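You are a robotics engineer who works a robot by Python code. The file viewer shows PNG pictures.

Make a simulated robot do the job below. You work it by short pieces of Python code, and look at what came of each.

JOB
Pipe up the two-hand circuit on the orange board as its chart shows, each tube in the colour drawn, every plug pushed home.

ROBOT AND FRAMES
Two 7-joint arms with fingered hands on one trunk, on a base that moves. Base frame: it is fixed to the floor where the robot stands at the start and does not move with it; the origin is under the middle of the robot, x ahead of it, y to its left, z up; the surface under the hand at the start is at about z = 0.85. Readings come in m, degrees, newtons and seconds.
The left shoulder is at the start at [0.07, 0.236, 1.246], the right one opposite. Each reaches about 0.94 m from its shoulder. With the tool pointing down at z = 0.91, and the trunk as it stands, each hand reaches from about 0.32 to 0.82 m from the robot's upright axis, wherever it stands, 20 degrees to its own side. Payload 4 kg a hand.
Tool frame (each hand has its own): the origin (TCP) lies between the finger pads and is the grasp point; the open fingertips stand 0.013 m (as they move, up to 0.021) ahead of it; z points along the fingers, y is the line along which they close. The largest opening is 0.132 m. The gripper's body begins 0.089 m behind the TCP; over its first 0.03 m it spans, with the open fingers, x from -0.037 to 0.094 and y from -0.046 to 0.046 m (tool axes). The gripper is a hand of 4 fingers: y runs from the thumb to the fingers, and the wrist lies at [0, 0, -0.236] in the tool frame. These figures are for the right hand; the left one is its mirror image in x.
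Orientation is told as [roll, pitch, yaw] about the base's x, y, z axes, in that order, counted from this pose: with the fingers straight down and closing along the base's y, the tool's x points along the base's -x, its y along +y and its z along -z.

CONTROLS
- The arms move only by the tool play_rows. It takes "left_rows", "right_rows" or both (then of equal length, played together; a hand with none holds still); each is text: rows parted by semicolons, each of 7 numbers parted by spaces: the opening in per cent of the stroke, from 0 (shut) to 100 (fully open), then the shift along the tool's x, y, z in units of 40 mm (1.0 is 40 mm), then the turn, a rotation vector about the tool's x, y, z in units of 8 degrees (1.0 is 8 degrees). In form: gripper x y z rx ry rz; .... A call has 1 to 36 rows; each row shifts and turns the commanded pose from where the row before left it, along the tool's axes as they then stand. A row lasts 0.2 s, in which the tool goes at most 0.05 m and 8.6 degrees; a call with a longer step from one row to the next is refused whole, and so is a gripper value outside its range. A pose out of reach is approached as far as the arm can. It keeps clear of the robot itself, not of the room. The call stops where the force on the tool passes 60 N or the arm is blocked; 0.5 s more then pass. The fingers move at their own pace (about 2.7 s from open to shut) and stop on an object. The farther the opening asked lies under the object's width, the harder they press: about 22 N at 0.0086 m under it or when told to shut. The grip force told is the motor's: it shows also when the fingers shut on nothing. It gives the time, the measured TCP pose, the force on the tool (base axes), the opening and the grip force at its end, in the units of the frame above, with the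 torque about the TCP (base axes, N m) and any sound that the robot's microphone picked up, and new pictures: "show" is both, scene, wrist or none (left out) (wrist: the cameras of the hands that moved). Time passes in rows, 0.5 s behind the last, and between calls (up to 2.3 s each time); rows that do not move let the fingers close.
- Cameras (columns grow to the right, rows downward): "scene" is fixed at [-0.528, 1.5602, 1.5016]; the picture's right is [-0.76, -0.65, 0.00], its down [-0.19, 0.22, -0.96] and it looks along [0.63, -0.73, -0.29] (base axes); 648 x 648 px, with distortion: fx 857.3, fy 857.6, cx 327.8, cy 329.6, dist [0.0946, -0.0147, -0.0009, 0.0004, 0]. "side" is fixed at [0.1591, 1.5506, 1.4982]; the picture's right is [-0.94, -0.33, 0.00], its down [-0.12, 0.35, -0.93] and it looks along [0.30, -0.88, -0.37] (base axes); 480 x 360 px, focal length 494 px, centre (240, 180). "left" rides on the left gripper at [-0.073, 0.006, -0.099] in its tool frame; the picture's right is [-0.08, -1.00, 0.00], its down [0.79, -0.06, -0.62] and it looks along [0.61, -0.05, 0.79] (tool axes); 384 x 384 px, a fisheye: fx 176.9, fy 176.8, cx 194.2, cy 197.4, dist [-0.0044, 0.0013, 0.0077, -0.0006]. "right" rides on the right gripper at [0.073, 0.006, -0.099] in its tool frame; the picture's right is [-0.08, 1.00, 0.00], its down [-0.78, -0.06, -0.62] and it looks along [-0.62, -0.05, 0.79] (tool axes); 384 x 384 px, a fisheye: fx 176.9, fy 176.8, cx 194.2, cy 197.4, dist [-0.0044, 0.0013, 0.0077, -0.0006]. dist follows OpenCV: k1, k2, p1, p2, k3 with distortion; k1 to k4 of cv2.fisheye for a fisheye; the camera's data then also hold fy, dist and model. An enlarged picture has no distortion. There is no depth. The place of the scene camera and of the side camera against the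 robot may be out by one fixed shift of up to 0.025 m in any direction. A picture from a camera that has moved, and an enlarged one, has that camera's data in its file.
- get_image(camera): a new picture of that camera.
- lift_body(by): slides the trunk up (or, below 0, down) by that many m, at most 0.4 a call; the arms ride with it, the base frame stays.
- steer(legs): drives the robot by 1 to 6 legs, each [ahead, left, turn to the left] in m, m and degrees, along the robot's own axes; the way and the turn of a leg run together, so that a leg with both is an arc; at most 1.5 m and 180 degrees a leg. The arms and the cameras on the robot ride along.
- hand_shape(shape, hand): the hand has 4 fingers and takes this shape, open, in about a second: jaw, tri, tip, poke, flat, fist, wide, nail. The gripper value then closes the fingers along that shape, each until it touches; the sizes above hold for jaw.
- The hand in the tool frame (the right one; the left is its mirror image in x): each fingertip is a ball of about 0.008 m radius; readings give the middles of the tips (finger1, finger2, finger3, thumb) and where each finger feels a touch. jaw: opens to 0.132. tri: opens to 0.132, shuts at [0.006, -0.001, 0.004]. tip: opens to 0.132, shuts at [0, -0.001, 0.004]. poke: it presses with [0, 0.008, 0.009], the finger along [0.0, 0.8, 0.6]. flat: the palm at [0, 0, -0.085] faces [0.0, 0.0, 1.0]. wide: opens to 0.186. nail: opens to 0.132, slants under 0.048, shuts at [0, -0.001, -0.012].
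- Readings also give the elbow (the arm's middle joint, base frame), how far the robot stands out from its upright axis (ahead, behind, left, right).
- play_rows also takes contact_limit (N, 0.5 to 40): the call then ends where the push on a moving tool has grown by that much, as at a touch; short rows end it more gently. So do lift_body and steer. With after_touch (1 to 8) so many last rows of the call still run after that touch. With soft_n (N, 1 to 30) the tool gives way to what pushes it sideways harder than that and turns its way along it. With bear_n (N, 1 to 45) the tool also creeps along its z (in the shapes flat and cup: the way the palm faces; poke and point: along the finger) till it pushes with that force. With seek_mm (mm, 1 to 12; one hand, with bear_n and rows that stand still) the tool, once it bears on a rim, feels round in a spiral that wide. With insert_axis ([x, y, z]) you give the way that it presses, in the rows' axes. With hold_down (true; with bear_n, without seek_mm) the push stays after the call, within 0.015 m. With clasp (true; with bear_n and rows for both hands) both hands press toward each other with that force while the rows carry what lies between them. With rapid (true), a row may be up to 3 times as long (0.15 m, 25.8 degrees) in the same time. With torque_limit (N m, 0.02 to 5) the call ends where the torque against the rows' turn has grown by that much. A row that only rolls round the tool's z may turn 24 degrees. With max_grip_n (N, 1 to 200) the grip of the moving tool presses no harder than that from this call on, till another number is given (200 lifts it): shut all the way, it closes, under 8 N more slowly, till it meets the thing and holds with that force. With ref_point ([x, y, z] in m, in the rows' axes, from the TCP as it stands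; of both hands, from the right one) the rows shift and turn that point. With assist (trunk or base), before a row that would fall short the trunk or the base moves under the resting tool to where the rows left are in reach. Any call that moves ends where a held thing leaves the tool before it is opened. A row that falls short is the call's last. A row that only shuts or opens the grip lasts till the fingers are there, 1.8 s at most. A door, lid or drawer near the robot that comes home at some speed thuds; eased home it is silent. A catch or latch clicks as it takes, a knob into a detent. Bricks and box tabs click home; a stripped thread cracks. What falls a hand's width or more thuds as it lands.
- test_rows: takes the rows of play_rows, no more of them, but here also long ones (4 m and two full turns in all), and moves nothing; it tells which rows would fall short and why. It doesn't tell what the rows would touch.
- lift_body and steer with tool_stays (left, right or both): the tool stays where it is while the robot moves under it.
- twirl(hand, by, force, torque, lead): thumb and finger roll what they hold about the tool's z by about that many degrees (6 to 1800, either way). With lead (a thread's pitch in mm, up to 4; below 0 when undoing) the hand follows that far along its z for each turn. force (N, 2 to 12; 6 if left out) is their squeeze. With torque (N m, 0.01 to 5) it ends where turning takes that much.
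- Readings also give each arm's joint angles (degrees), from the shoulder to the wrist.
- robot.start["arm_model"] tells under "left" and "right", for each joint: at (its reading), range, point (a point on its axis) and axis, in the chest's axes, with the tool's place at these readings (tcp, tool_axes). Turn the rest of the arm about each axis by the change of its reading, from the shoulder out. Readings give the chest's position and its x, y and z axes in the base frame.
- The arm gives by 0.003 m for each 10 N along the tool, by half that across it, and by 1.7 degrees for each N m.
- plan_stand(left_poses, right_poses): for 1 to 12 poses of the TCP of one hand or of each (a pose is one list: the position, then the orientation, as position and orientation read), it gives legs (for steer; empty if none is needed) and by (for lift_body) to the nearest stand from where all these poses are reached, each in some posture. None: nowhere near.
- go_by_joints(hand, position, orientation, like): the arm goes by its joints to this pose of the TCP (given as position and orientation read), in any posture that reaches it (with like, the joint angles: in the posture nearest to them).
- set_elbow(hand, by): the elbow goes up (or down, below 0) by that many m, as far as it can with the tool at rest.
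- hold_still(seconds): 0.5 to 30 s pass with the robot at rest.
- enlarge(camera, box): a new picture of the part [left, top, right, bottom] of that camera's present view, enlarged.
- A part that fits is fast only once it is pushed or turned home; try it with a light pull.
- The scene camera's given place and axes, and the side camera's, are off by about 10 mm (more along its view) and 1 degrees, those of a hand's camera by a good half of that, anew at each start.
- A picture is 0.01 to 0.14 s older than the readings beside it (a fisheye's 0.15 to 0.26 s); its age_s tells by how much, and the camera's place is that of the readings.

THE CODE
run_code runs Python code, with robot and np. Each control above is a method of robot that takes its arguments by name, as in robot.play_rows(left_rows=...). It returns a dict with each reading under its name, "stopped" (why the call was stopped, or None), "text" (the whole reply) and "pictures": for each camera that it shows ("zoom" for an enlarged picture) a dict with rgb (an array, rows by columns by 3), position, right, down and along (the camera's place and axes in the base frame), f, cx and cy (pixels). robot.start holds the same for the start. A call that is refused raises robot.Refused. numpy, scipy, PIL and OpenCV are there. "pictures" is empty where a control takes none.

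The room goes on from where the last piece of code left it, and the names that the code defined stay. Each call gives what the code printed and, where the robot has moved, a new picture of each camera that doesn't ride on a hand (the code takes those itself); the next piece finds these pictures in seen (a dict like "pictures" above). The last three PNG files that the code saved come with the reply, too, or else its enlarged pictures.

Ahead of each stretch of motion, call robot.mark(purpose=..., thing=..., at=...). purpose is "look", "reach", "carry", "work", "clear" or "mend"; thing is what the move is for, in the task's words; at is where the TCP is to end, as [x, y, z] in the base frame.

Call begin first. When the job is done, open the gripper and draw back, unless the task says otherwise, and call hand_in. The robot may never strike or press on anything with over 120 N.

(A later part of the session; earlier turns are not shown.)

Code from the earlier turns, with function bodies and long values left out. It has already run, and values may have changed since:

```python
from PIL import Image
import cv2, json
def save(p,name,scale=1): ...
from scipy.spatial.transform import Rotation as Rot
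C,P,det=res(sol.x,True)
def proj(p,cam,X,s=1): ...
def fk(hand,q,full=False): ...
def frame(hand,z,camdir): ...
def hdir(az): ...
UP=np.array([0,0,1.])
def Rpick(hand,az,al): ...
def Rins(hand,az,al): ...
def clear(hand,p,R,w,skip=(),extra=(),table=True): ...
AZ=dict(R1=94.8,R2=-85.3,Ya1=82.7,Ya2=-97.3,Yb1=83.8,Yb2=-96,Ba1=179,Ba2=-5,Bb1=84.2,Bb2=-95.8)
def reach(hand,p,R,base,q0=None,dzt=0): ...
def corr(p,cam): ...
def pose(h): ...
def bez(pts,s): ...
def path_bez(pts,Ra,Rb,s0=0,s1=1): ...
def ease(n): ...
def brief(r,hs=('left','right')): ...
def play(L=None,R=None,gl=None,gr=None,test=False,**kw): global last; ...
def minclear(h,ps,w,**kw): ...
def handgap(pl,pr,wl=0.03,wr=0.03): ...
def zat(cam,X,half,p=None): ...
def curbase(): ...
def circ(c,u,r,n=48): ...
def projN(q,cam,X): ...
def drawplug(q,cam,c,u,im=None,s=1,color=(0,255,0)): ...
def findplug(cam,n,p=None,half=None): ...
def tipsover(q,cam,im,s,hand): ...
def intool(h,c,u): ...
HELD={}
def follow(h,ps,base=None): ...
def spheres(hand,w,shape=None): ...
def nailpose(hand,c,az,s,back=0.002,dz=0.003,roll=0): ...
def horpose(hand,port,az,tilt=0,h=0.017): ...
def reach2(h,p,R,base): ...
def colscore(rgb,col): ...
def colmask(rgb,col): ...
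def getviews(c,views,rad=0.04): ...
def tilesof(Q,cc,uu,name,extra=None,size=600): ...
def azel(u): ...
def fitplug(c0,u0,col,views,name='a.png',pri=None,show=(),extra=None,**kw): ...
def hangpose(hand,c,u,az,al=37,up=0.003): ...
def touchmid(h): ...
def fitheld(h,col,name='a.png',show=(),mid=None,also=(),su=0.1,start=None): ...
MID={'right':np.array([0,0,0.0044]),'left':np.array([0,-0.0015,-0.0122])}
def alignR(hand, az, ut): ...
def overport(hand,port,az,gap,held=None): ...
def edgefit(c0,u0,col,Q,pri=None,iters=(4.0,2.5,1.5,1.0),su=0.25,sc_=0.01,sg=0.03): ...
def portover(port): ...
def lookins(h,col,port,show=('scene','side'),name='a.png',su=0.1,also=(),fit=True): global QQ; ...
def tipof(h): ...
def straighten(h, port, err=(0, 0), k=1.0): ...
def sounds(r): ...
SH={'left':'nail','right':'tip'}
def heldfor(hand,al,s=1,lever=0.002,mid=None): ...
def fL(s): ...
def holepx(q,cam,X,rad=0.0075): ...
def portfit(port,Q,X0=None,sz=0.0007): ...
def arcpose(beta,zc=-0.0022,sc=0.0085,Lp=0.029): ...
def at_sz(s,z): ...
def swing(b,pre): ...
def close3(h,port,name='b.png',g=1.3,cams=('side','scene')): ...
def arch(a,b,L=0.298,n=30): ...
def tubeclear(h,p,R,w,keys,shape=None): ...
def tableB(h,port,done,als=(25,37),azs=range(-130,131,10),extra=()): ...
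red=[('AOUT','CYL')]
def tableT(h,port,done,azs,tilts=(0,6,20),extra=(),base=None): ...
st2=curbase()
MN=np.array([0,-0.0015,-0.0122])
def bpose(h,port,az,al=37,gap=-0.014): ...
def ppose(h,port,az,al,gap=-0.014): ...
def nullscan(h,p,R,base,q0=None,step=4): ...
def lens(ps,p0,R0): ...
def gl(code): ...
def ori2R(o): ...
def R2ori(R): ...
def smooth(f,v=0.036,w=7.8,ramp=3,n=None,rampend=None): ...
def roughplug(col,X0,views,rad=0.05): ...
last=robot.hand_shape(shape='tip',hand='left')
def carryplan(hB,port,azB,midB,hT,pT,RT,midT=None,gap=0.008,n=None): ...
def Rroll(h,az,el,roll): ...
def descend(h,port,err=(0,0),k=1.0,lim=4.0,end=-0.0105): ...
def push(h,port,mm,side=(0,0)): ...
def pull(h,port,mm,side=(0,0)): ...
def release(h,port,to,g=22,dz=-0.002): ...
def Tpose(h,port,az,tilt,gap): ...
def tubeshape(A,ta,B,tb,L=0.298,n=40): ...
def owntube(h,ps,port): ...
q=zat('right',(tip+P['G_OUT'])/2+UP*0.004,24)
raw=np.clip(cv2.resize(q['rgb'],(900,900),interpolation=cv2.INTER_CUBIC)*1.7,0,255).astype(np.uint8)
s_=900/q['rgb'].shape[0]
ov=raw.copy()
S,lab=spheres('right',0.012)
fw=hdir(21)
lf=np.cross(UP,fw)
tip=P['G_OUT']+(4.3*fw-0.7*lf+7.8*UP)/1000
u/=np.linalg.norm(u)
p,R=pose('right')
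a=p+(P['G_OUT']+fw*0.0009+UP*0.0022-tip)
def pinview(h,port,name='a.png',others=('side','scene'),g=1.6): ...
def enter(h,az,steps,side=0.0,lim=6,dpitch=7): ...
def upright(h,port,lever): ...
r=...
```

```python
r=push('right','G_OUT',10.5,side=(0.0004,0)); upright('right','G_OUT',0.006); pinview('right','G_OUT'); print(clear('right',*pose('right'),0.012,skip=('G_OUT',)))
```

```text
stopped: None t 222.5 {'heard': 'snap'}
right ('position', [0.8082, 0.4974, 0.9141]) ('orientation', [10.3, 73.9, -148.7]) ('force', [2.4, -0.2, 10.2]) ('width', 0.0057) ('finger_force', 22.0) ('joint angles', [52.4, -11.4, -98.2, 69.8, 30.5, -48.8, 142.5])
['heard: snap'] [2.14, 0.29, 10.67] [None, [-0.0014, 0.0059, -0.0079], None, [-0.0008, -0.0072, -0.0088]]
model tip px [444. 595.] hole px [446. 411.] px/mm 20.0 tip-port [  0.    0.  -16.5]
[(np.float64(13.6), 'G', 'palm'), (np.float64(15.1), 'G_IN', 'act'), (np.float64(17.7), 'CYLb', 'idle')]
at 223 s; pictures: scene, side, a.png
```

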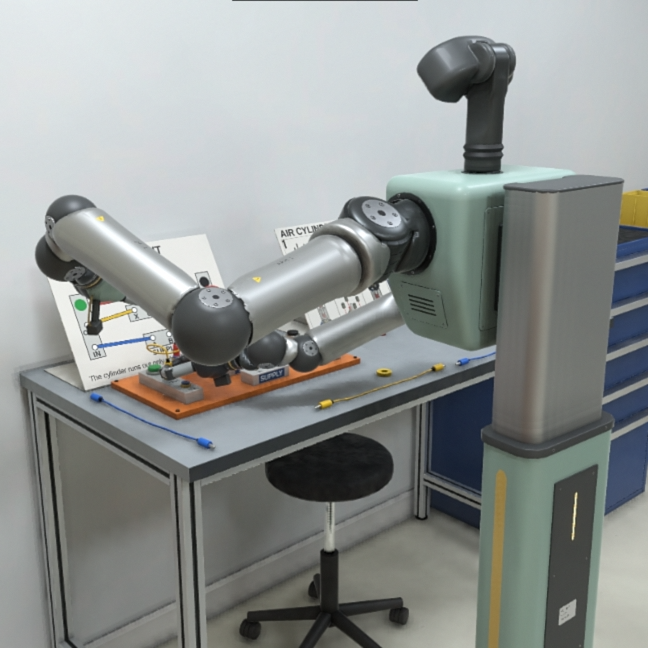

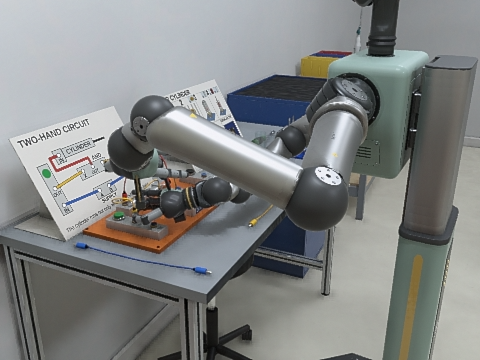

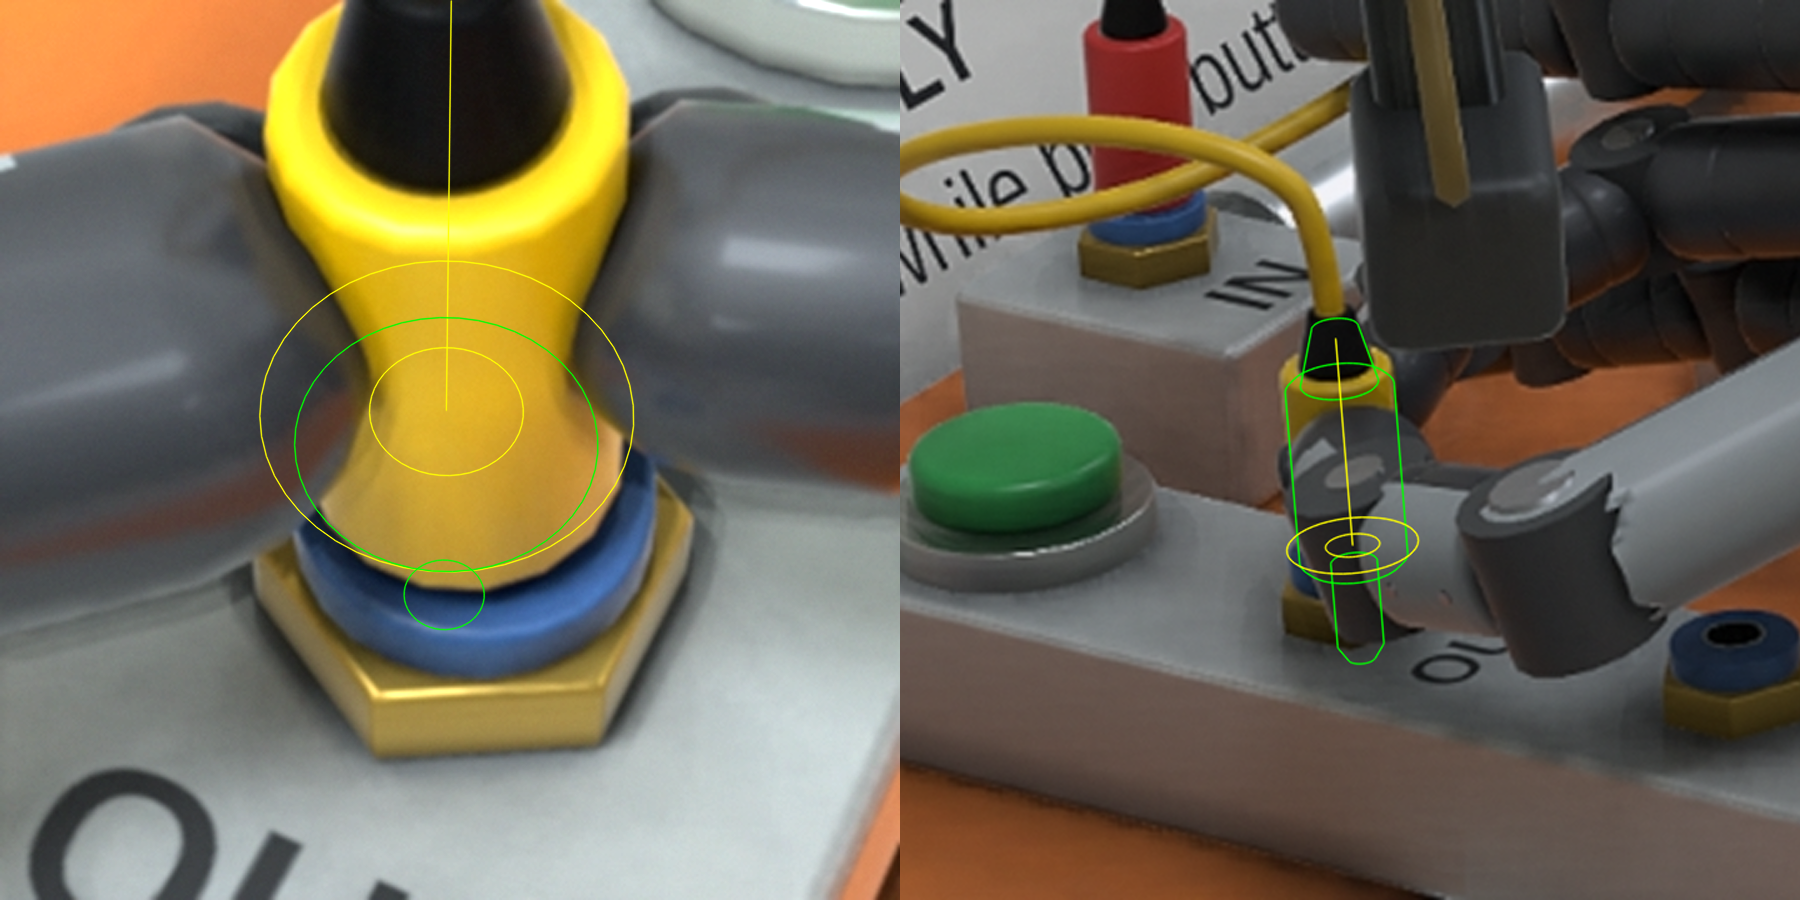

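```python
r=pull('right','G_OUT',6.5); plugged=['AOUT','CYL','X','G_OUT']
chk=[('Y left',lambda az:('left',)+bpose('left','Y',az)),('B left',lambda az:('left',)+bpose('left','B',az))]
for nm,fn in chk:
    print(nm,[(az,int(reach2(*fn(az),curbase())[0])) for az in (0,10,20,30)])
print('KO',reach2('right',*horpose('right','K_OUT',39,10),curbase()),'KI',reach2('right',*horpose('right','K_IN',30,10),curbase()))
yel=red+[('X','G_OUT')]
tableB('left','Y',yel+[('A','G_IN')],azs=range(0,41,10),als=(37,)); tableB('left','B',yel+[('A','G_IN'),('Y','K_OUT')],azs=range(0,41,10),als=(37,))
print(play(R=[pose('right')],test=True)[:20])
```

```text
stopped: None t 224.0 {}
right ('position', [0.8103, 0.4966, 0.9145]) ('orientation', [11.1, 73.7, -147.9]) ('force', [0.7, 1.2, -3.0]) ('width', 0.0054) ('finger_force', 21.7) ('joint angles', [52.5, -11.2, -98.0, 70.5, 30.6, -49.3, 141.9])
[] [0.67, 0.7, -3.07]
Y left [(0, 15), (10, 10), (20, 7), (30, 5)]
B left [(0, 10), (10, 9), (20, 7), (30, 6)]
KO (42, array([  8.,  24., -15., 101., -37.,  -6., 118.])) KI (27, array([ -5.,  28., -19., 116., -19., -13., 117.]))
left Y 0 [(37, 4.8, 'plugAOUT', 'act', (11, 'AOUT0', 'act'))]
left Y 10 [(37, 10.3, 'plugAOUT', 'act', (16, 'AOUT0', 'act'))]
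left Y 20 [(37, 13.2, 'black', 'idle', (22, 'AOUT0', 'act'))]
left Y 30 [(37, 11.6, 'black', 'idle', (28, 'AOUT0', 'act'))]
left Y 40 [(37, 19.2, 'AND', 'tip', (32, 'AOUT0', 'tip'))]
left B 0 [(37, 4.7, 'plugA', 'act', (11, 'A0', 'act'))]
left B 10 [(37, 10.2, 'plugA', 'act', (16, 'A0', 'act'))]
left B 20 [(37, 15.4, 'plugA', 'tip', (22, 'A0', 'act'))]
left B 30 [(37, 18.4, 'plugA', 'tip', (28, 'A0', 'act'))]
left B 40 [(37, 19.3, 'SUP', 'tip', (27, 'Y1', 'idle'))]
every row is in reac
at 224 s; pictures: scene, side
```

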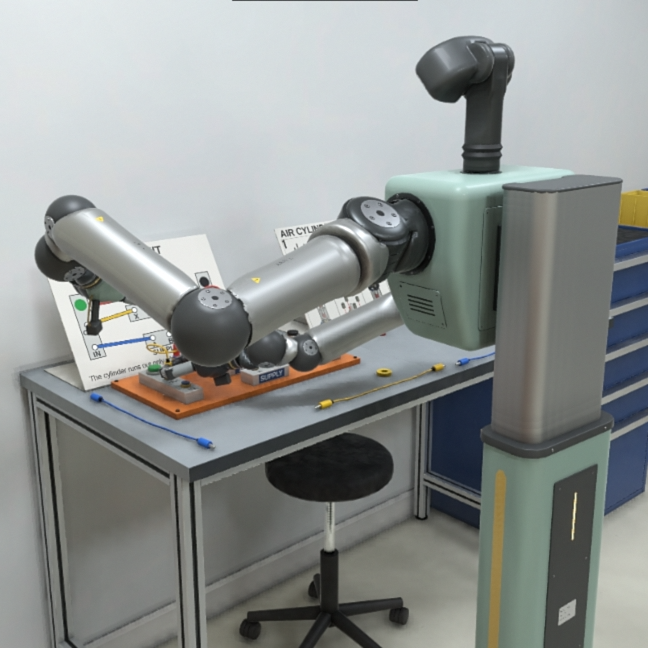

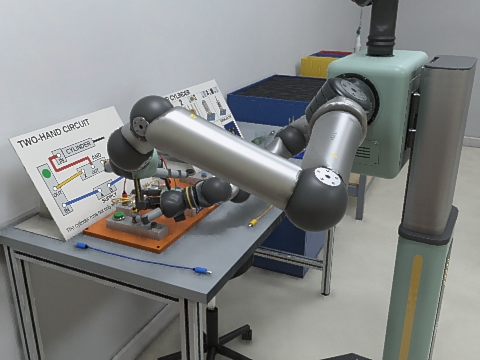

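```python
def Rdown(h,camaz,lean=0,leanaz=0):
    R=frame(h,-UP,hdir(camaz)); ax=np.cross(hdir(leanaz),UP); return Rot.from_rotvec(ax*np.radians(lean)).as_matrix()@R
def rollpath(pts,Ra,Rb,sign,s0=0,s1=1):
    # swing the tool's z from Ra to Rb by the short way and roll about it in the given sense
    za,zb=Ra[:,2],Rb[:,2]; ax=np.cross(za,zb); an=np.arctan2(np.linalg.norm(ax),za@zb); ax/=np.linalg.norm(ax)+1e-12
    M=(Rot.from_rotvec(ax*an).as_matrix()@Ra).T@Rb; ro=np.arctan2(M[1,0],M[0,0])
    if sign and np.sign(ro)!=sign: ro+=sign*2*np.pi
    def f(s):
        u=np.clip((s-s0)/(s1-s0),0,1); u=u if (s0==0 and s1==1) else u*u*(3-2*u)
        return bez(pts,s),Rot.from_rotvec(ax*an*u).as_matrix()@Ra@Rot.from_euler('z',ro*u).as_matrix()
    return f,np.degrees(ro)
pr0,Rr0=pose('right'); pwR=np.array([0.585,0.27,0.975]); RwR=Rins('right',62,37)
for sg in (1,-1):
    f,ro=rollpath([pr0,pr0-Rr0[:,2]*0.10+UP*0.02,np.array([0.66,0.42,1.06]),np.array([0.62,0.33,1.04]),pwR],Rr0,RwR,sg,0.2,1)
    ps=smooth(f,ramp=4,rampend=2); print(sg,ro,len(ps),follow('right',ps),minclear('right',ps[2:],0.026))
# left: to Ba1
pl0,Rl0=pose('left'); pB,RB_=nailpose('left',P['Ba1'],AZ['Ba1'],-1,back=0.002,roll=0.8)
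for sg in (1,-1):
    f,ro=rollpath([pl0,np.array([0.60,0.65,1.03]),pB+UP*0.06,pB+UP*0.03],Rl0,RB_,sg,0,0.92)
    ps=smooth(f,ramp=2,rampend=3); print(sg,ro,len(ps),follow('left',ps),minclear('left',ps,0.026))
```

```text
1 157.75521251625185 28 ([9, 10, 11, 14, 16, 17, 18, 18, 18, 17, 16, 15, 14, 13, 13, 14, 15, 16, 16, 11, 5, -3, -24, -66, -114, -160, -178, -171], array([  34.,   11.,  -60.,  128.,   81., -114.,  171.])) (np.float64(11.0), 'plugX', 'idle', 0)
-1 -202.24478748374815 33 ([9, 10, 11, 14, 16, 18, 20, 22, 24, 26, 27, 26, 24, 23, 22, 21, 17, 12, 10, 10, 10, 12, 13, 13, 10, 8, 5, 3, 1, -9, -20, -26, -25], array([   5.,  -15.,  -31.,  131.,   31., -114., -156.])) (np.float64(10.7), 'plugX', 'idle', 0)
1 121.24612204418693 21 ([33, 32, 28, 26, 24, 22, 20, 18, 16, 15, 14, 12, 11, 11, 10, 9, 9, 9, 9, 10, 10], array([ -30.,  118.,    1.,  133.,  -52.,   -3., -121.])) (np.float64(27.8), 'table', 'act', 20)
-1 -238.75387795581307 35 ([33, 32, 30, 28, 27, 25, 24, 23, 22, 21, 20, 19, 18, 17, 16, 16, 15, 14, 13, 13, 12, 12, 11, 11, 10, 1, -40, -86, -132, -180, -227, -285, -340, -352, -342], array([ 52.,  84., -61., 133., -83., -12., 171.])) (np.float64(27.8), 'table', 'act', 34)
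at 224 s; pictures: none, as the robot has not moved
```

```python
def fkw(h,q):
    b=curbase(); Rb=Rot.from_euler('z',b[2],degrees=True).as_matrix(); p,R=fk(h,np.array(q,float)); return np.array([b[0],b[1],1.245])+Rb@p,Rb@R
def jointori(h,qa,qb,Ra,Rb,pts,s0=0,s1=1):
    # position on a Bezier, orientation as a straight joint path would give it
    qa=np.array(qa,float); qb=np.array(qb,float); ea=Rot.from_matrix(fkw(h,qa)[1].T@Ra).as_rotvec(); eb=Rot.from_matrix(fkw(h,qb)[1].T@Rb).as_rotvec()
    def f(s):
        u=np.clip((s-s0)/(s1-s0),0,1); u=u if (s0==0 and s1==1) else u*u*(3-2*u)
        return bez(pts,s),fkw(h,qa+(qb-qa)*u)[1]@Rot.from_rotvec(ea*(1-u)+eb*u).as_matrix()
    return f
qa=last['right_joint angles']; m_,qb=reach('right',pwR,RwR,curbase(),q0=[90,20,-100,115,-50,0,0]); print(m_,qb.round(0))
f=jointori('right',qa,qb,Rr0,RwR,[pr0,pr0-Rr0[:,2]*0.10+UP*0.02,np.array([0.67,0.42,1.05]),np.array([0.64,0.33,1.04]),pwR],0.18,1)
PRs=smooth(f,ramp=4,rampend=2); print(len(PRs),follow('right',PRs),[float(clear('right',*x,0.026)[0][0]) for x in PRs],min(tubeclear('right',*x,0.026,yel) for x in PRs[3:]))
print(play(R=PRs,test=True)[:300])
f,ro=rollpath([pl0,np.array([0.60,0.65,1.03]),pB+UP*0.06,pB+UP*0.03],Rl0,RB_,1,0,0.92); PLs=smooth(f,ramp=2,rampend=3); print(play(L=PLs,test=True)[:300])
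```

```text
13.868624022969726 [ 88.  34. -92. 130. -54. -17.  18.]
32 ([9, 10, 11, 14, 17, 21, 24, 27, 29, 30, 28, 26, 25, 24, 23, 22, 22, 22, 21, 21, 21, 21, 20, 20, 20, 20, 19, 19, 18, 17, 14, 13], array([ 87.,  34., -90., 130., -55., -17.,  18.])) [5.1, 11.7, 10.5, 11.7, 32.3, 50.6, 66.9, 82.3, 96.9, 110.0, 106.4, 103.5, 101.4, 100.2, 100.0, 100.6, 100.2, 100.6, 101.8, 103.8, 105.1, 105.8, 106.9, 108.6, 110.7, 113.0, 115.3, 117.4, 119.1, 119.3, 115.7, 110.2] (12, 'X5', 'idle')
every row is in reach
right fingertips at the last pose, as now bent (base frame): [[0.496, 0.295, 0.964], [0.572, 0.27, 0.985], [0.525, 0.325, 0.987], [0.593, 0.257, 0.986]]
every row is in reach
left fingertips at the last pose, as now bent (base frame): [[0.587, 0.717, 0.889], [0.563, 0.637, 0.872], [0.541, 0.717, 0.89], [0.563, 0.591, 0.873]]
at 224 s; pictures: scene, side
```

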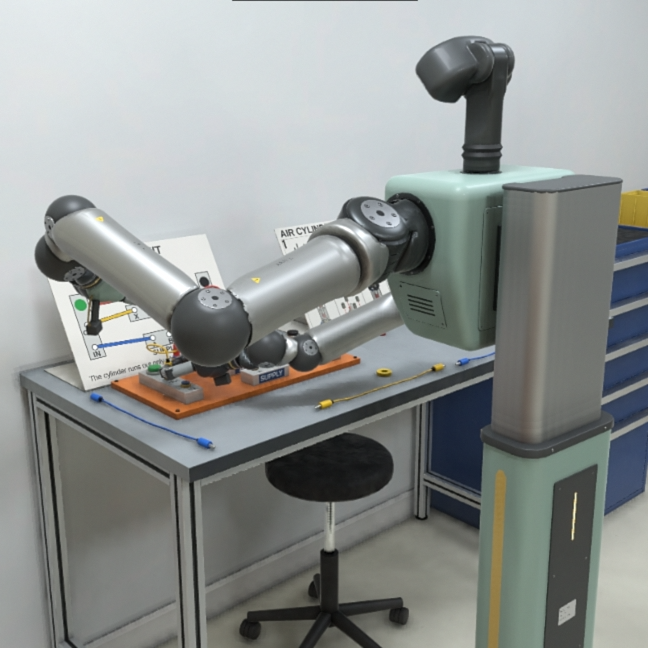

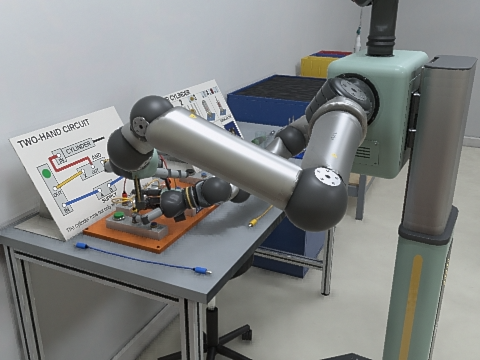

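```python
q0_=reach('left',pB,RB_,curbase(),q0=[84,84,-102,129,-77,-12,-127])[1]
for p1,el in (((0.70,0.615,1.13),55),((0.70,0.615,1.13),40),((0.74,0.615,1.13),55),((0.66,0.615,1.13),45)):
    R1=Rpick('left',-1,el); ps=smooth(path_bez([pB+UP*0.03,pB+UP*0.14,np.array(p1)-[0.05,0,0.03],np.array(p1)],RB_,R1,0.05,0.9),v=0.03)
    q=q0_.copy(); ms=[]
    for p,R in ps:
        m_,q=reach('left',p,R,curbase(),q0=q); ms.append(int(m_))
    print(p1,el,ms,q.round(0))
for p2,az,el in (((0.60,0.42,1.17),-85,50),((0.62,0.43,1.17),-95,50),((0.62,0.43,1.17),-90,35)):
    print(p2,az,el,reach('left',np.array(p2),Rpick('left',az,el),curbase(),q0=[100,70,-90,120,-65,35,150]))
for ca in range(0,271,30):
    print(ca,[int(reach2('left',np.array([x,0.56,1.17]),Rdown('left',ca,ln,la),curbase())[0]) for x,ln,la in ((0.70,25,0),(0.70,35,-20),(0.66,35,-45),(0.74,20,0))])
```

```text
(0.7, 0.615, 1.13) 55 [-3, -19, -41, -65, -83, -94, -94, -80, 1, 2, 4, 7, 8] [  16.  121.   -4.  136.  -56.    2. -121.]
(0.7, 0.615, 1.13) 40 [-4, -19, -41, -61, -67, -35, -47, -70, -82, -77, -52, -30, -22] [  37.  115.  -25.  143.  -52.  -18. -126.]
(0.74, 0.615, 1.13) 55 [-3, -18, -39, -60, -75, -85, -88, -85, -76, -65, -53, -43, -34, -31] [ 133.   82. -105.  126.  -83.   -7. -128.]
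(0.66, 0.615, 1.13) 45 [-3, -18, -40, -62, -73, -42, -60, -88, -107, -109, -88, -67, -60] [  44.  119.  -26.  143.  -57.   -9. -122.]
(0.6, 0.42, 1.17) -85 50 (np.float64(-18.498627228025157), array([108.4518,  81.0991, -74.058 , 131.991 , -70.4014,  37.2178, 171.    ]))
(0.62, 0.43, 1.17) -95 50 (np.float64(10.373009392353154), array([114.4597,  76.7296, -84.3911, 122.0743, -73.627 ,  42.8453, 157.8679]))
(0.62, 0.43, 1.17) -90 35 (np.float64(9.25643821414323), array([ 96.6745,  88.9448, -74.5901, 125.939 , -54.8665,  44.1171, 162.7436]))
0 [-5, -3, 6, 1]
30 [-5, 1, 8, 1]
60 [-5, 1, 9, 1]
90 [-5, 1, 11, 1]
120 [-5, 1, 10, 1]
150 [-5, 1, 10, 1]
180 [-5, 1, -7, 1]
210 [-5, -39, 1, 1]
240 [-5, -41, 14, 9]
270 [-6, -42, 13, 1]
at 224 s; pictures: none, as the robot has not moved
```

```python
def best(h,p,R,st,j7,dz):
    o=[reach(h,np.array(p),R,st,q0=s+[j7],dzt=dz) for s in ([90,50,-100,115,-65,0],[10,70,-10,115,-50,0])]
    o=[x for x in o if abs(x[1][6]-j7)<110]; return int(max([x[0] for x in o]+[-99]))
KK=[('Ba1','left',pB,RB_,-130),('lift1','left',pB+[0.03,0,0.15],Rdown('left',0,15,0),-130),('lift2','left',(0.68,0.61,1.15),Rdown('left',0,35,0),-130),
('spin','left',(0.66,0.54,1.17),Rdown('left',130,35,-40),10),('hang','left',(0.62,0.43,1.17),Rpick('left',-95,50),150),('A','right',*bpose('right','A',35),20),('GI','left',*horpose('left','G_IN',-35,12),130),
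('Ya2','right',*nailpose('right',P['Ya2'],AZ['Ya2'],-1),160),('Yl','left',*bpose('left','Y',12),80),('Bb1','right',*nailpose('right',P['Bb1'],AZ['Bb1'],-1),-20),('Bl','left',*bpose('left','B',12),80)]
print([k[0] for k in KK])
for st in (st2,(0.12,0.29,-9.8),(0.08,0.29,-9.8),(0.12,0.22,-9.8),(0.08,0.22,-9.8),(0.05,0.26,-9.8)):
    for dz in (0,0.1):
        print(st,dz,[best(h,p,R,st,j7,dz) for n,h,p,R,j7 in KK])
```

```text
['Ba1', 'lift1', 'lift2', 'spin', 'hang', 'A', 'GI', 'Ya2', 'Yl', 'Bb1', 'Bl']
(0.1727, 0.2842, -9.8) 0 [6, -4, 5, 9, 10, 27, 26, 5, 9, 7, 9]
(0.1727, 0.2842, -9.8) 0.1 [21, 5, 2, 6, 18, 35, 42, 13, 8, 17, 6]
(0.12, 0.29, -9.8) 0 [7, -44, -37, 1, 10, 30, 34, 10, 10, 9, 9]
(0.12, 0.29, -9.8) 0.1 [20, 9, 3, 15, 17, 33, 49, 13, 13, 17, 8]
(0.08, 0.29, -9.8) 0 [8, -15, -10, 4, 10, 30, 41, 10, 11, 10, 9]
(0.08, 0.29, -9.8) 0.1 [20, 10, 7, 16, 16, 30, 55, 13, 23, 17, 10]
(0.12, 0.22, -9.8) 0 [7, 15, 19, 24, 2, 22, 40, -6, 11, 11, 9]
(0.12, 0.22, -9.8) 0.1 [23, 18, 16, 15, 10, 22, 51, 11, 15, 16, 9]
(0.08, 0.22, -9.8) 0 [7, -39, -36, -6, 4, 20, 44, 4, 12, 12, 10]
(0.08, 0.22, -9.8) 0.1 [22, 13, 10, 14, 11, 19, 54, 11, 21, 16, 12]
(0.05, 0.26, -9.8) 0 [9, -9, -4, 5, 8, 23, 46, 10, 13, 12, 10]
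(0.05, 0.26, -9.8) 0.1 [21, 12, 10, 16, 14, 22, 55, 13, 28, 17, 13]
at 224 s; pictures: none, as the robot has not moved
```

```python
KK2=KK+[('KO','right',*horpose('right','K_OUT',39,12),130),('KI','right',*horpose('right','K_IN',30,12),130),('hangR','right',(0.56,0.06,1.17),Rpick('right',85,50),150)]
for dz in (0.1,0.14,0.18,0.21):
    print(dz,[(n,best(h,p,R,st2,j7,dz)) for n,h,p,R,j7 in KK2])
for dz in (0.14,0.18):
  for p1,ln,la in (((0.72,0.61,1.14),25,0),((0.76,0.61,1.14),25,0),((0.72,0.61,1.14),35,-30),((0.72,0.58,1.14),15,-30)):
    print(dz,p1,ln,la,best('left',p1,Rdown('left',0,ln,la),st2,-130,dz))
```

```text
0.1 [('Ba1', 21), ('lift1', 5), ('lift2', 2), ('spin', 6), ('hang', 18), ('A', 35), ('GI', 42), ('Ya2', 13), ('Yl', 8), ('Bb1', 17), ('Bl', 6), ('KO', 46), ('KI', 42), ('hangR', 19)]
0.14 [('Ba1', 28), ('lift1', 8), ('lift2', 3), ('spin', 6), ('hang', 18), ('A', 35), ('GI', 45), ('Ya2', 15), ('Yl', 21), ('Bb1', 22), ('Bl', 21), ('KO', 45), ('KI', 45), ('hangR', 20)]
0.18 [('Ba1', 29), ('lift1', 13), ('lift2', 4), ('spin', 6), ('hang', 19), ('A', 34), ('GI', 48), ('Ya2', 19), ('Yl', 33), ('Bb1', 27), ('Bl', 28), ('KO', 43), ('KI', 44), ('hangR', 21)]
0.21 [('Ba1', 27), ('lift1', 16), ('lift2', 6), ('spin', 7), ('hang', 20), ('A', 34), ('GI', 51), ('Ya2', 22), ('Yl', 39), ('Bb1', 31), ('Bl', 33), ('KO', 44), ('KI', 42), ('hangR', 22)]
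0.14 (0.72, 0.61, 1.14) 25 0 3
0.14 (0.76, 0.61, 1.14) 25 0 6
0.14 (0.72, 0.61, 1.14) 35 -30 19
0.14 (0.72, 0.58, 1.14) 15 -30 4
0.18 (0.72, 0.61, 1.14) 25 0 9
0.18 (0.76, 0.61, 1.14) 25 0 11
0.18 (0.72, 0.61, 1.14) 35 -30 20
0.18 (0.72, 0.58, 1.14) 15 -30 8
at 224 s; pictures: none, as the robot has not moved
```

```python
_reach=reach
def DZ(): return last['chest position'][2]-1.243
def reach(hand,p,R,base,q0=None,dzt=None): return _reach(hand,p,R,base,q0,DZ() if dzt is None else dzt)
def fkw(h,q):
    b=curbase(); Rb=Rot.from_euler('z',b[2],degrees=True).as_matrix(); p,R=fk(h,np.array(q,float)); return np.array([b[0],b[1],1.245+DZ()])+Rb@p,Rb@R
release('right','G_OUT',pwR,g=19,dz=-0.001)
last=robot.hand_shape(shape='nail',hand='left'); SH['left']='nail'; MID['left']=MN.copy()
pr0,Rr0=pose('right'); pl0,Rl0=pose('left'); qa=last['right_joint angles']
f=jointori('right',qa,qb,Rr0,RwR,[pr0,pr0-Rr0[:,2]*0.10+UP*0.02+np.array([-0.003,0.008,0]),np.array([0.67,0.43,1.05]),np.array([0.64,0.33,1.04]),pwR],0.18,1)
PRs=smooth(f,ramp=4,rampend=2); n=len(PRs)
f,ro=rollpath([pl0,np.array([0.60,0.65,1.03]),pB+UP*0.06,pB+UP*0.022],Rl0,RB_,1,0,0.92); PLs=smooth(f,ramp=6,rampend=6,n=n)
tx=play(L=PLs,R=PRs,test=True); hg=min(handgap(a,b) for a,b in zip(PLs,PRs)); print(n,tx[:100],hg,minclear('right',PRs[1:],0.026))
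assert tx.startswith('every') and hg[0]>30
robot.mark(purpose='reach',thing='blue tube plug',at=[float(v) for v in pB])
r=play(L=PLs+[PLs[-1]]*2,R=PRs+[PRs[-1]]*2,gl=18); brief(r); print(sounds(r))
o=findplug('left','Ba1'); p,R=pose('left'); print(o[0],o[1],P['Ba1'],AZ['Ba1'],'in tool',(R.T@(o[0]-p)*1000).round(1))
q=zat('left',p+R@MID['left']-UP*0.012,45); im=cv2.resize(q['rgb'],None,fx=2,fy=2,interpolation=cv2.INTER_CUBIC); tipsover(q,'left',im,2,'left'); Image.fromarray(np.hstack([im,cv2.resize(o[3],(768,768))])).save('a.png')
save(zat('scene',np.array([0.82,0.43,0.96]),70),'b.png',1.6)
```

```text
stopped: None t 225.5 {}
right ('position', [0.8089, 0.4974, 0.9158]) ('orientation', [11.0, 73.7, -148.0]) ('force', [-0.1, 0.5, -0.1]) ('width', 0.026) ('finger_force', 0.1) ('joint angles', [52.4, -11.3, -97.9, 70.4, 30.4, -49.3, 141.9])
32 every row is in reach
left fingertips at the last pose, as now bent (base frame): [[0.588, 0.717, 0. (162, 'act', 'idle') (np.float64(11.7), 'plugG_OUT', 'tip', 0)
stopped: None t 233.7 {}
left ('position', [0.5622, 0.6152, 0.8688]) ('orientation', [1.0, 0.0, -0.8]) ('force', [0.9, 1.4, 0.8]) ('width', 0.0237) ('finger_force', 0.1) ('joint angles', [81.8, 85.9, -94.6, 132.1, -81.6, -9.6, -125.2])
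right ('position', [0.5846, 0.2707, 0.9749]) ('orientation', [0.0, -37.1, 62.1]) ('force', [0.1, 0.6, 0.3]) ('width', 0.0254) ('finger_force', 0.1) ('joint angles', [118.5, 24.5, -126.2, 132.0, -22.9, -12.8, 26.0])
[]
[0.5588 0.6129 0.8575] 178.6089920507959 [0.5611 0.6144 0.8575] 179 in tool [ 3.4 -2.5 11.2]
at 234 s; pictures: scene, side, a.png, b.png
```

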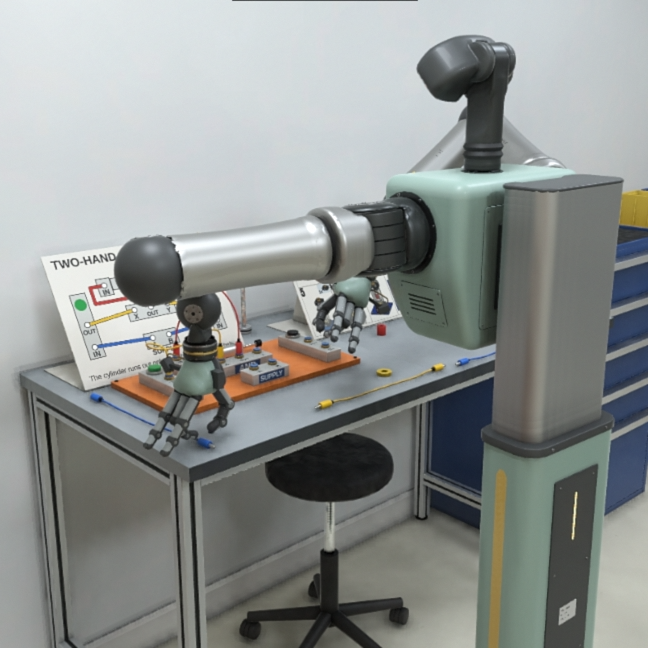

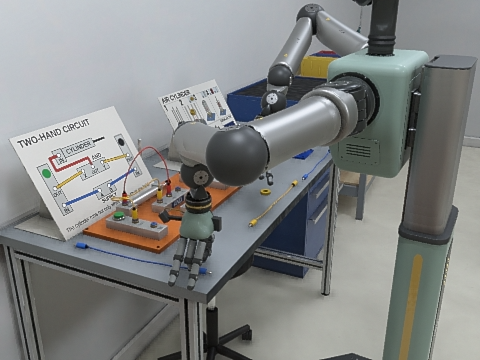

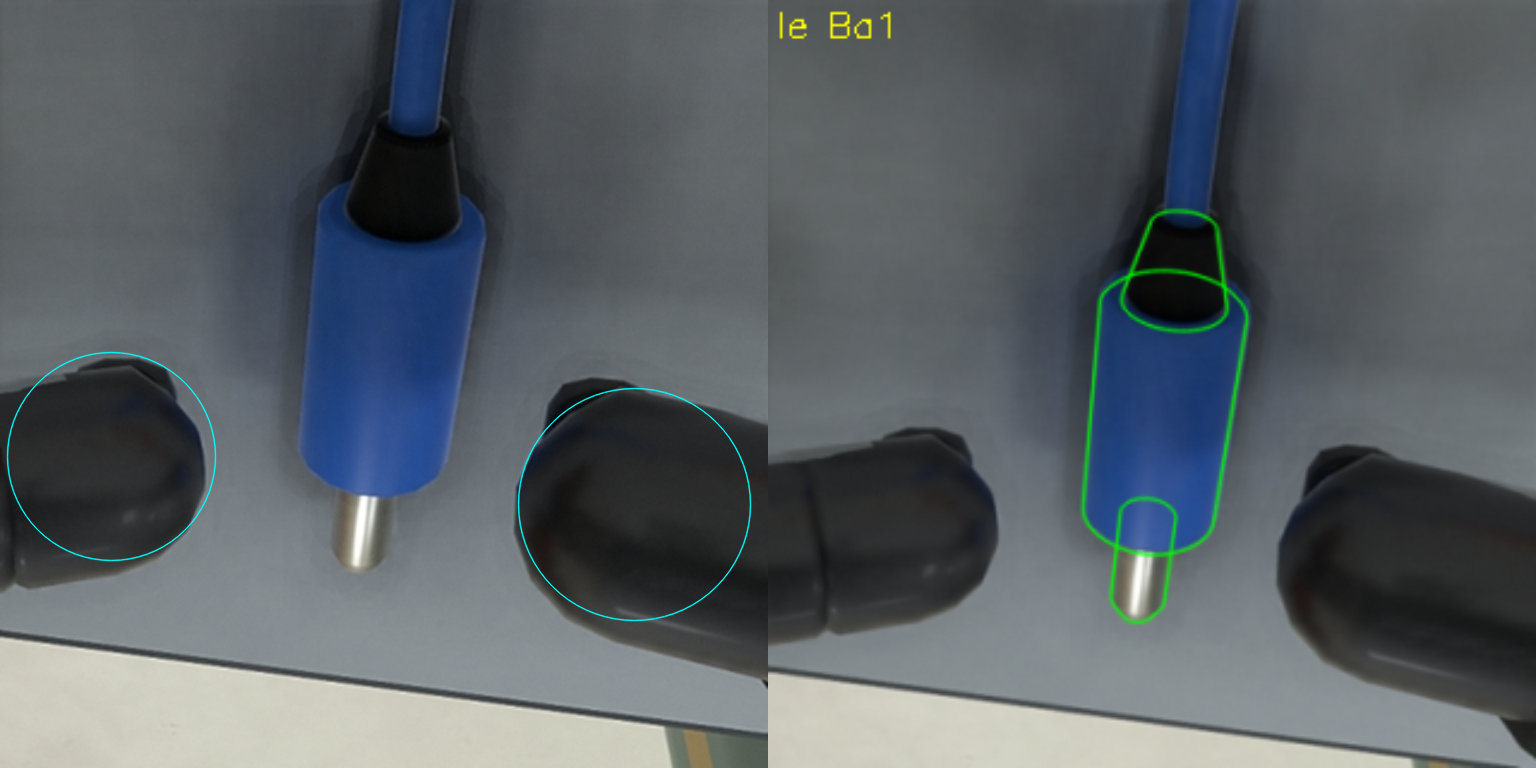

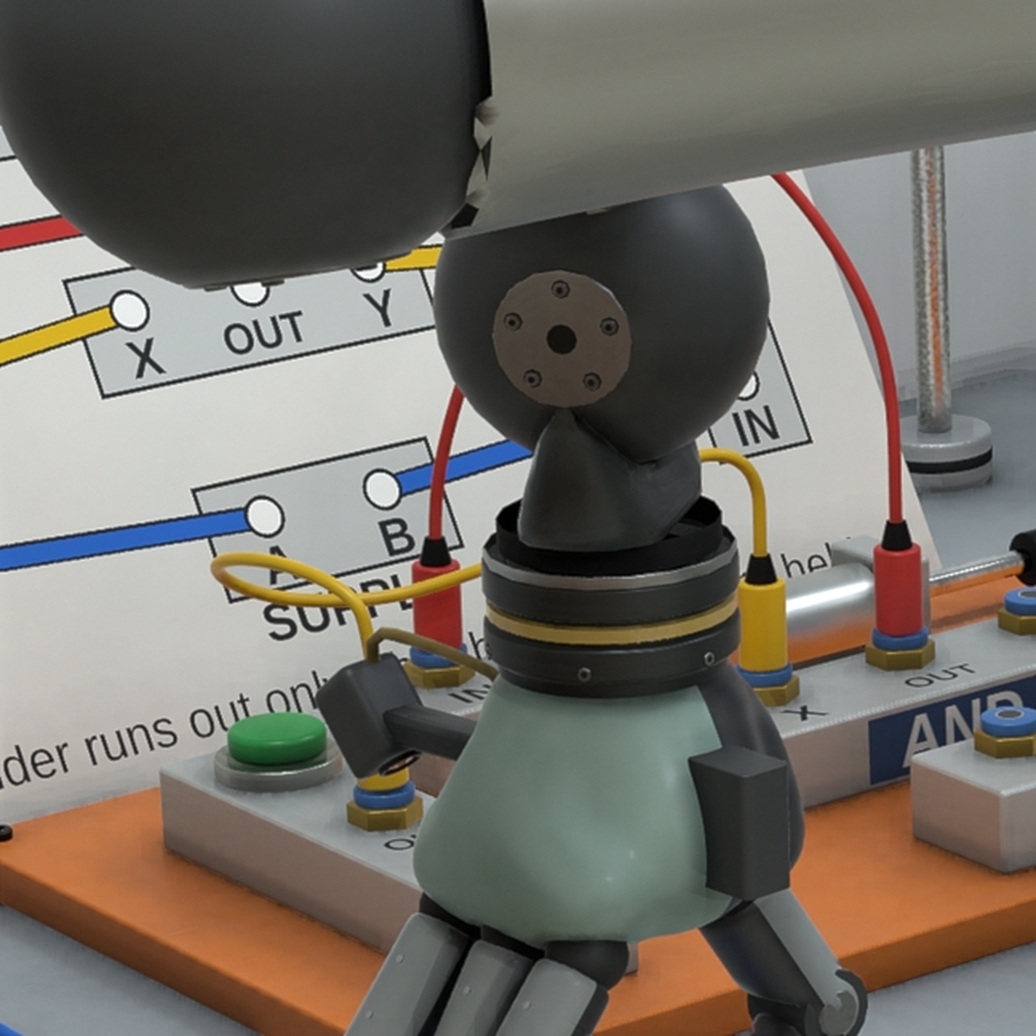

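```python
def nailpick(h,dx,dy,zs=(6,11,15,18,20,21.5,23,24.5,26)):
    K=h[0].upper(); p,R=pose(h); a=p+R[:,0]*dx+R[:,1]*dy
    r=play(**{K:[(p+(a-p)*min(1,(i+1)/2)-UP*z/1000,R) for i,z in enumerate(zs)]},contact_limit=2.5); brief(r,(h,)); print(r.get(h+'_touch'))
    p,R=pose(h); assert r['stopped'] and p[2]<0.852
    r=play(**{K:[(p,R)]*3},bear_n=3); p,R=pose(h); print(p,r[h+'_force'],r.get(h+'_touch'))
    r=play(**{K:[(p,R)]*3,'g'+h[0]:0},bear_n=3,max_grip_n=5); brief(r,(h,)); print(r.get(h+'_touch'),r[h+'_fingertips'])
    assert 0.007<r[h+'_width']<0.016
nailpick('left',0.001,-0.0007)
p,R=pose('left'); save(zat('left',p+R@MID['left'],40),'b.png',2)
robot.mark(purpose='carry',thing='blue tube',at=[0.62,0.43,1.17])
r=play(L=[(p+UP*z/1000,R) for z in (6,14,22,22,22)]); brief(r,('left',)); print(r.get('left_touch'))
HELD['left']=heldfor('left',91,s=-1,lever=0.0025); c,u,Q=fitheld('left','B',su=0.08,show=('scene','side'))
```

```text
stopped: stopped in row 8 (left hand): the force on the tool changed by as much as was asked; the commanded pose now lies on the row's line, as far along as the tool got t 235.9 {}
left ('position', [0.5604, 0.6131, 0.8469]) ('orientation', [0.9, 0.0, -0.8]) ('force', [0.3, -0.1, 0.3]) ('width', 0.0236) ('finger_force', 0.0) ('joint angles', [78.8, 84.9, -96.2, 130.6, -78.0, -12.6, -126.2])
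[None, None, None, [0.0007, -0.0211, -0.003]]
[0.5604 0.6133 0.8472] [0.4, -0.9, 2.6] [None, None, None, [0.0, -0.0215, -0.0027]]
stopped: None t 238.6 {}
left ('position', [0.5624, 0.6144, 0.8469]) ('orientation', [0.9, 0.0, -0.8]) ('force', [-0.9, -0.4, 3.3]) ('width', 0.0109) ('finger_force', 5.1) ('joint angles', [78.7, 84.8, -96.2, 130.4, -77.9, -12.7, -126.4])
[None, [-0.0001, 0.0067, -0.0101], None, [-0.0007, -0.0111, -0.009]] [[-0.0231, 0.0867, 0.0009], [-0.0001, 0.0116, -0.0107], [0.0224, 0.0892, -0.0018], [-0.0003, -0.0162, -0.0134]]
stopped: None t 239.8 {}
left ('position', [0.5625, 0.6138, 0.8653]) ('orientation', [0.9, 0.0, -0.7]) ('force', [0.6, -0.5, -0.6]) ('width', 0.0102) ('finger_force', 5.3) ('joint angles', [80.6, 85.7, -93.9, 132.0, -81.3, -10.1, -125.1])
[None, [0.0008, 0.0058, -0.0103], None, [0.0005, -0.0088, -0.0115]]
plug [0.5626 0.6105 0.8774] az 178.8 el 2.0 [67, array([-0.011])] med 0.02
held left [ -0.2  -3.2 -12.2] [ 0.999  0.009 -0.034] alpha 91.9 skew 0.5
at 240 s; pictures: scene, side, b.png, a.png
```

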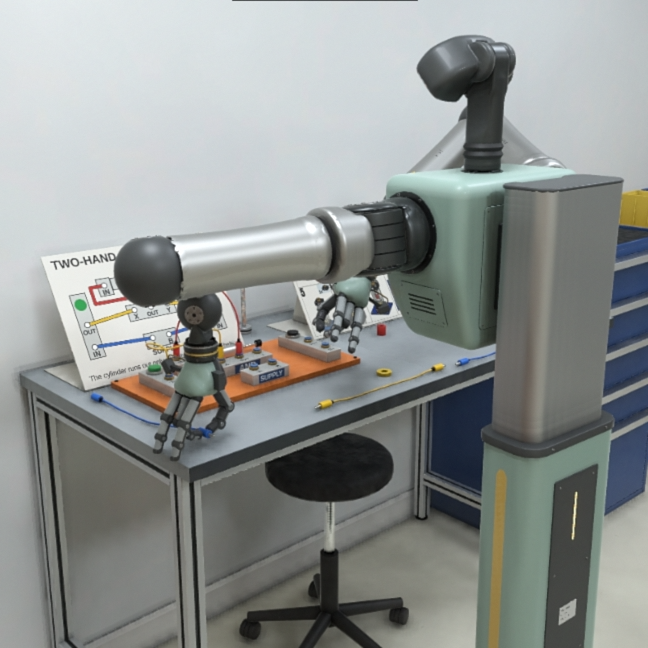

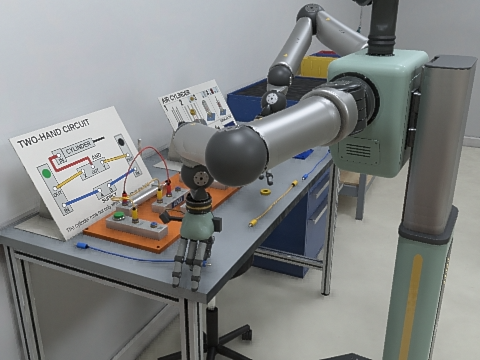

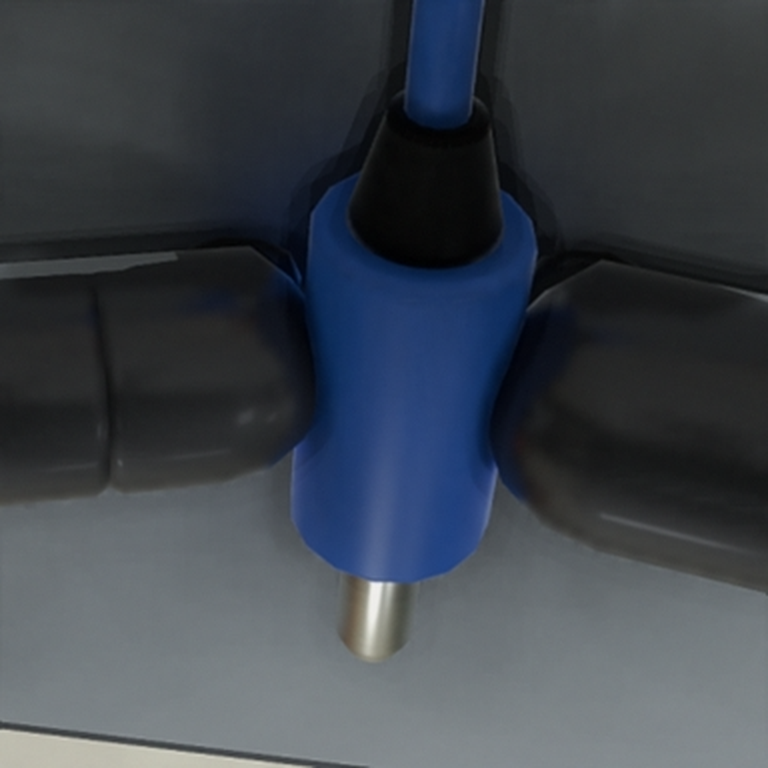

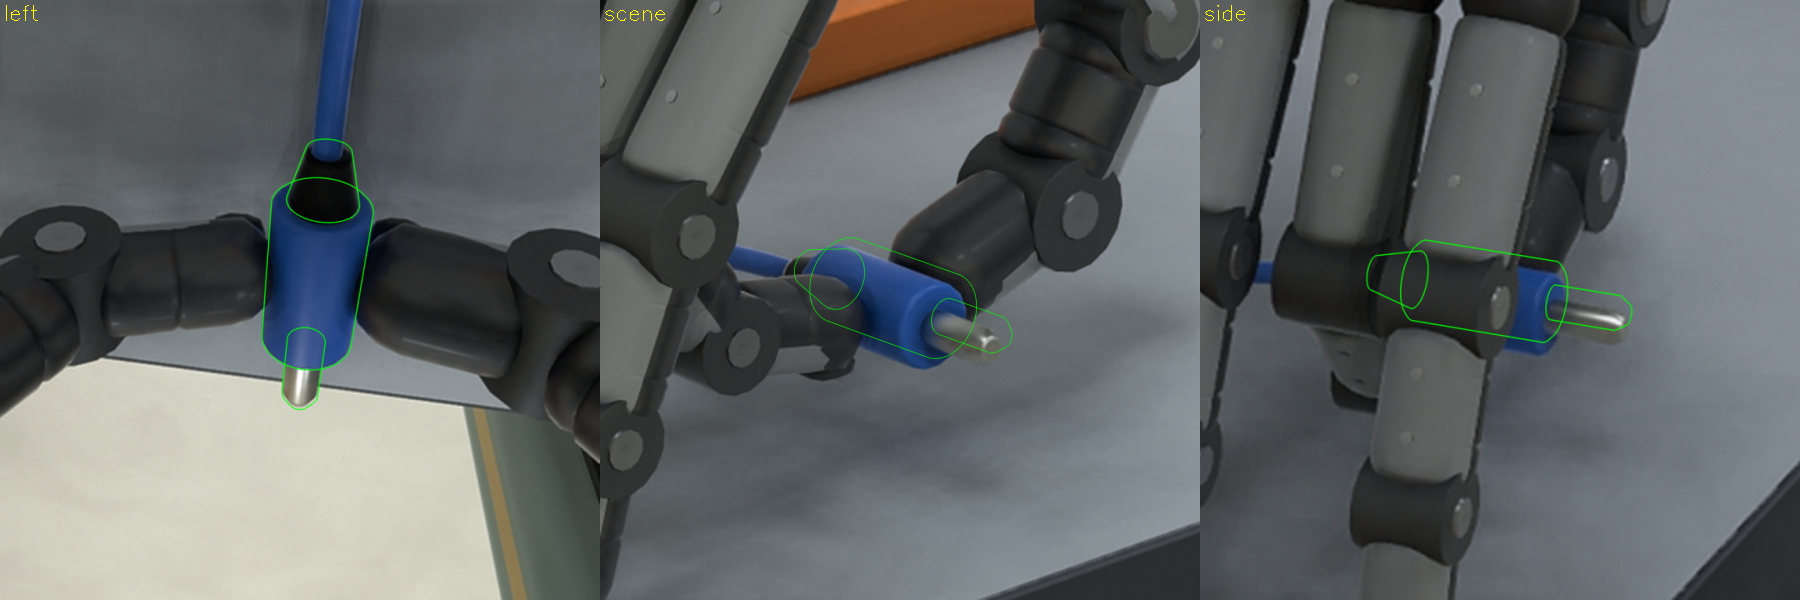

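```python
p,R=pose('left')
r=play(L=[(p+UP*z/1000,R) for z in (5,11)],max_grip_n=12); brief(r,('left',))
last=robot.lift_body(by=0.18,tool_stays='right'); brief(last); print(last['chest position'],last['trunk travel left (down, up)'],last.get('left_touch'))
pl0,Rl0=pose('left')
R1=Rdown('left',-1,32,-28); p1=np.array([0.70,0.61,1.125])
PA=smooth(path_bez([pl0,pl0+[0.05,0,0.05],p1],Rl0,R1,0,0.9),v=0.02,ramp=2,rampend=2)
PA+=[(p1+np.array([0.002,0,0.008])*k,R1) for k in range(1,9)]
print(len(PA),follow('left',PA),play(L=PA,test=True)[:200])
```

```text
stopped: None t 240.5 {}
left ('position', [0.5626, 0.6135, 0.8784]) ('orientation', [0.9, 0.0, -0.7]) ('force', [0.2, -1.0, 0.1]) ('width', 0.0091) ('finger_force', 12.1) ('joint angles', [81.7, 86.0, -92.5, 133.1, -83.2, -8.4, -124.1])
stopped: None t 243.8 {}
left ('position', [0.5624, 0.6131, 1.0578]) ('orientation', [1.0, 0.1, -0.8]) ('force', [0.9, 1.0, -0.4]) ('width', 0.009) ('finger_force', 11.5) ('joint angles', [82.3, 85.9, -93.1, 133.2, -83.2, -8.4, -124.0])
right ('position', [0.5846, 0.2695, 0.9734]) ('orientation', [0.2, -37.1, 61.9]) ('force', [0.4, -0.6, -0.3]) ('width', 0.0254) ('finger_force', 0.0) ('joint angles', [92.9, 19.0, -137.1, 116.9, -7.1, -23.8, 4.0])
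[0.1751, 0.2836, 1.4227] [-0.903, 0.037] [None, [-0.0001, 0.0056, -0.0111], None, [0.0004, -0.0088, -0.0108]]
18 ([1, 1, 4, 11, 10, 10, 11, 14, 16, 17, 16, 16, 16, 16, 16, 16, 16, 17], array([   8.,  115.,  -21.,  127.,  -34.,    3., -134.])) every row is in reach
left fingertips at the last pose, as now bent (base frame): [[0.743, 0.687, 1.178], [0.711, 0.625, 1.195], [0.703, 0.685, 1.156], [0.708, 0.6, 1.203]]
at 244 s; pictures: scene, side
```

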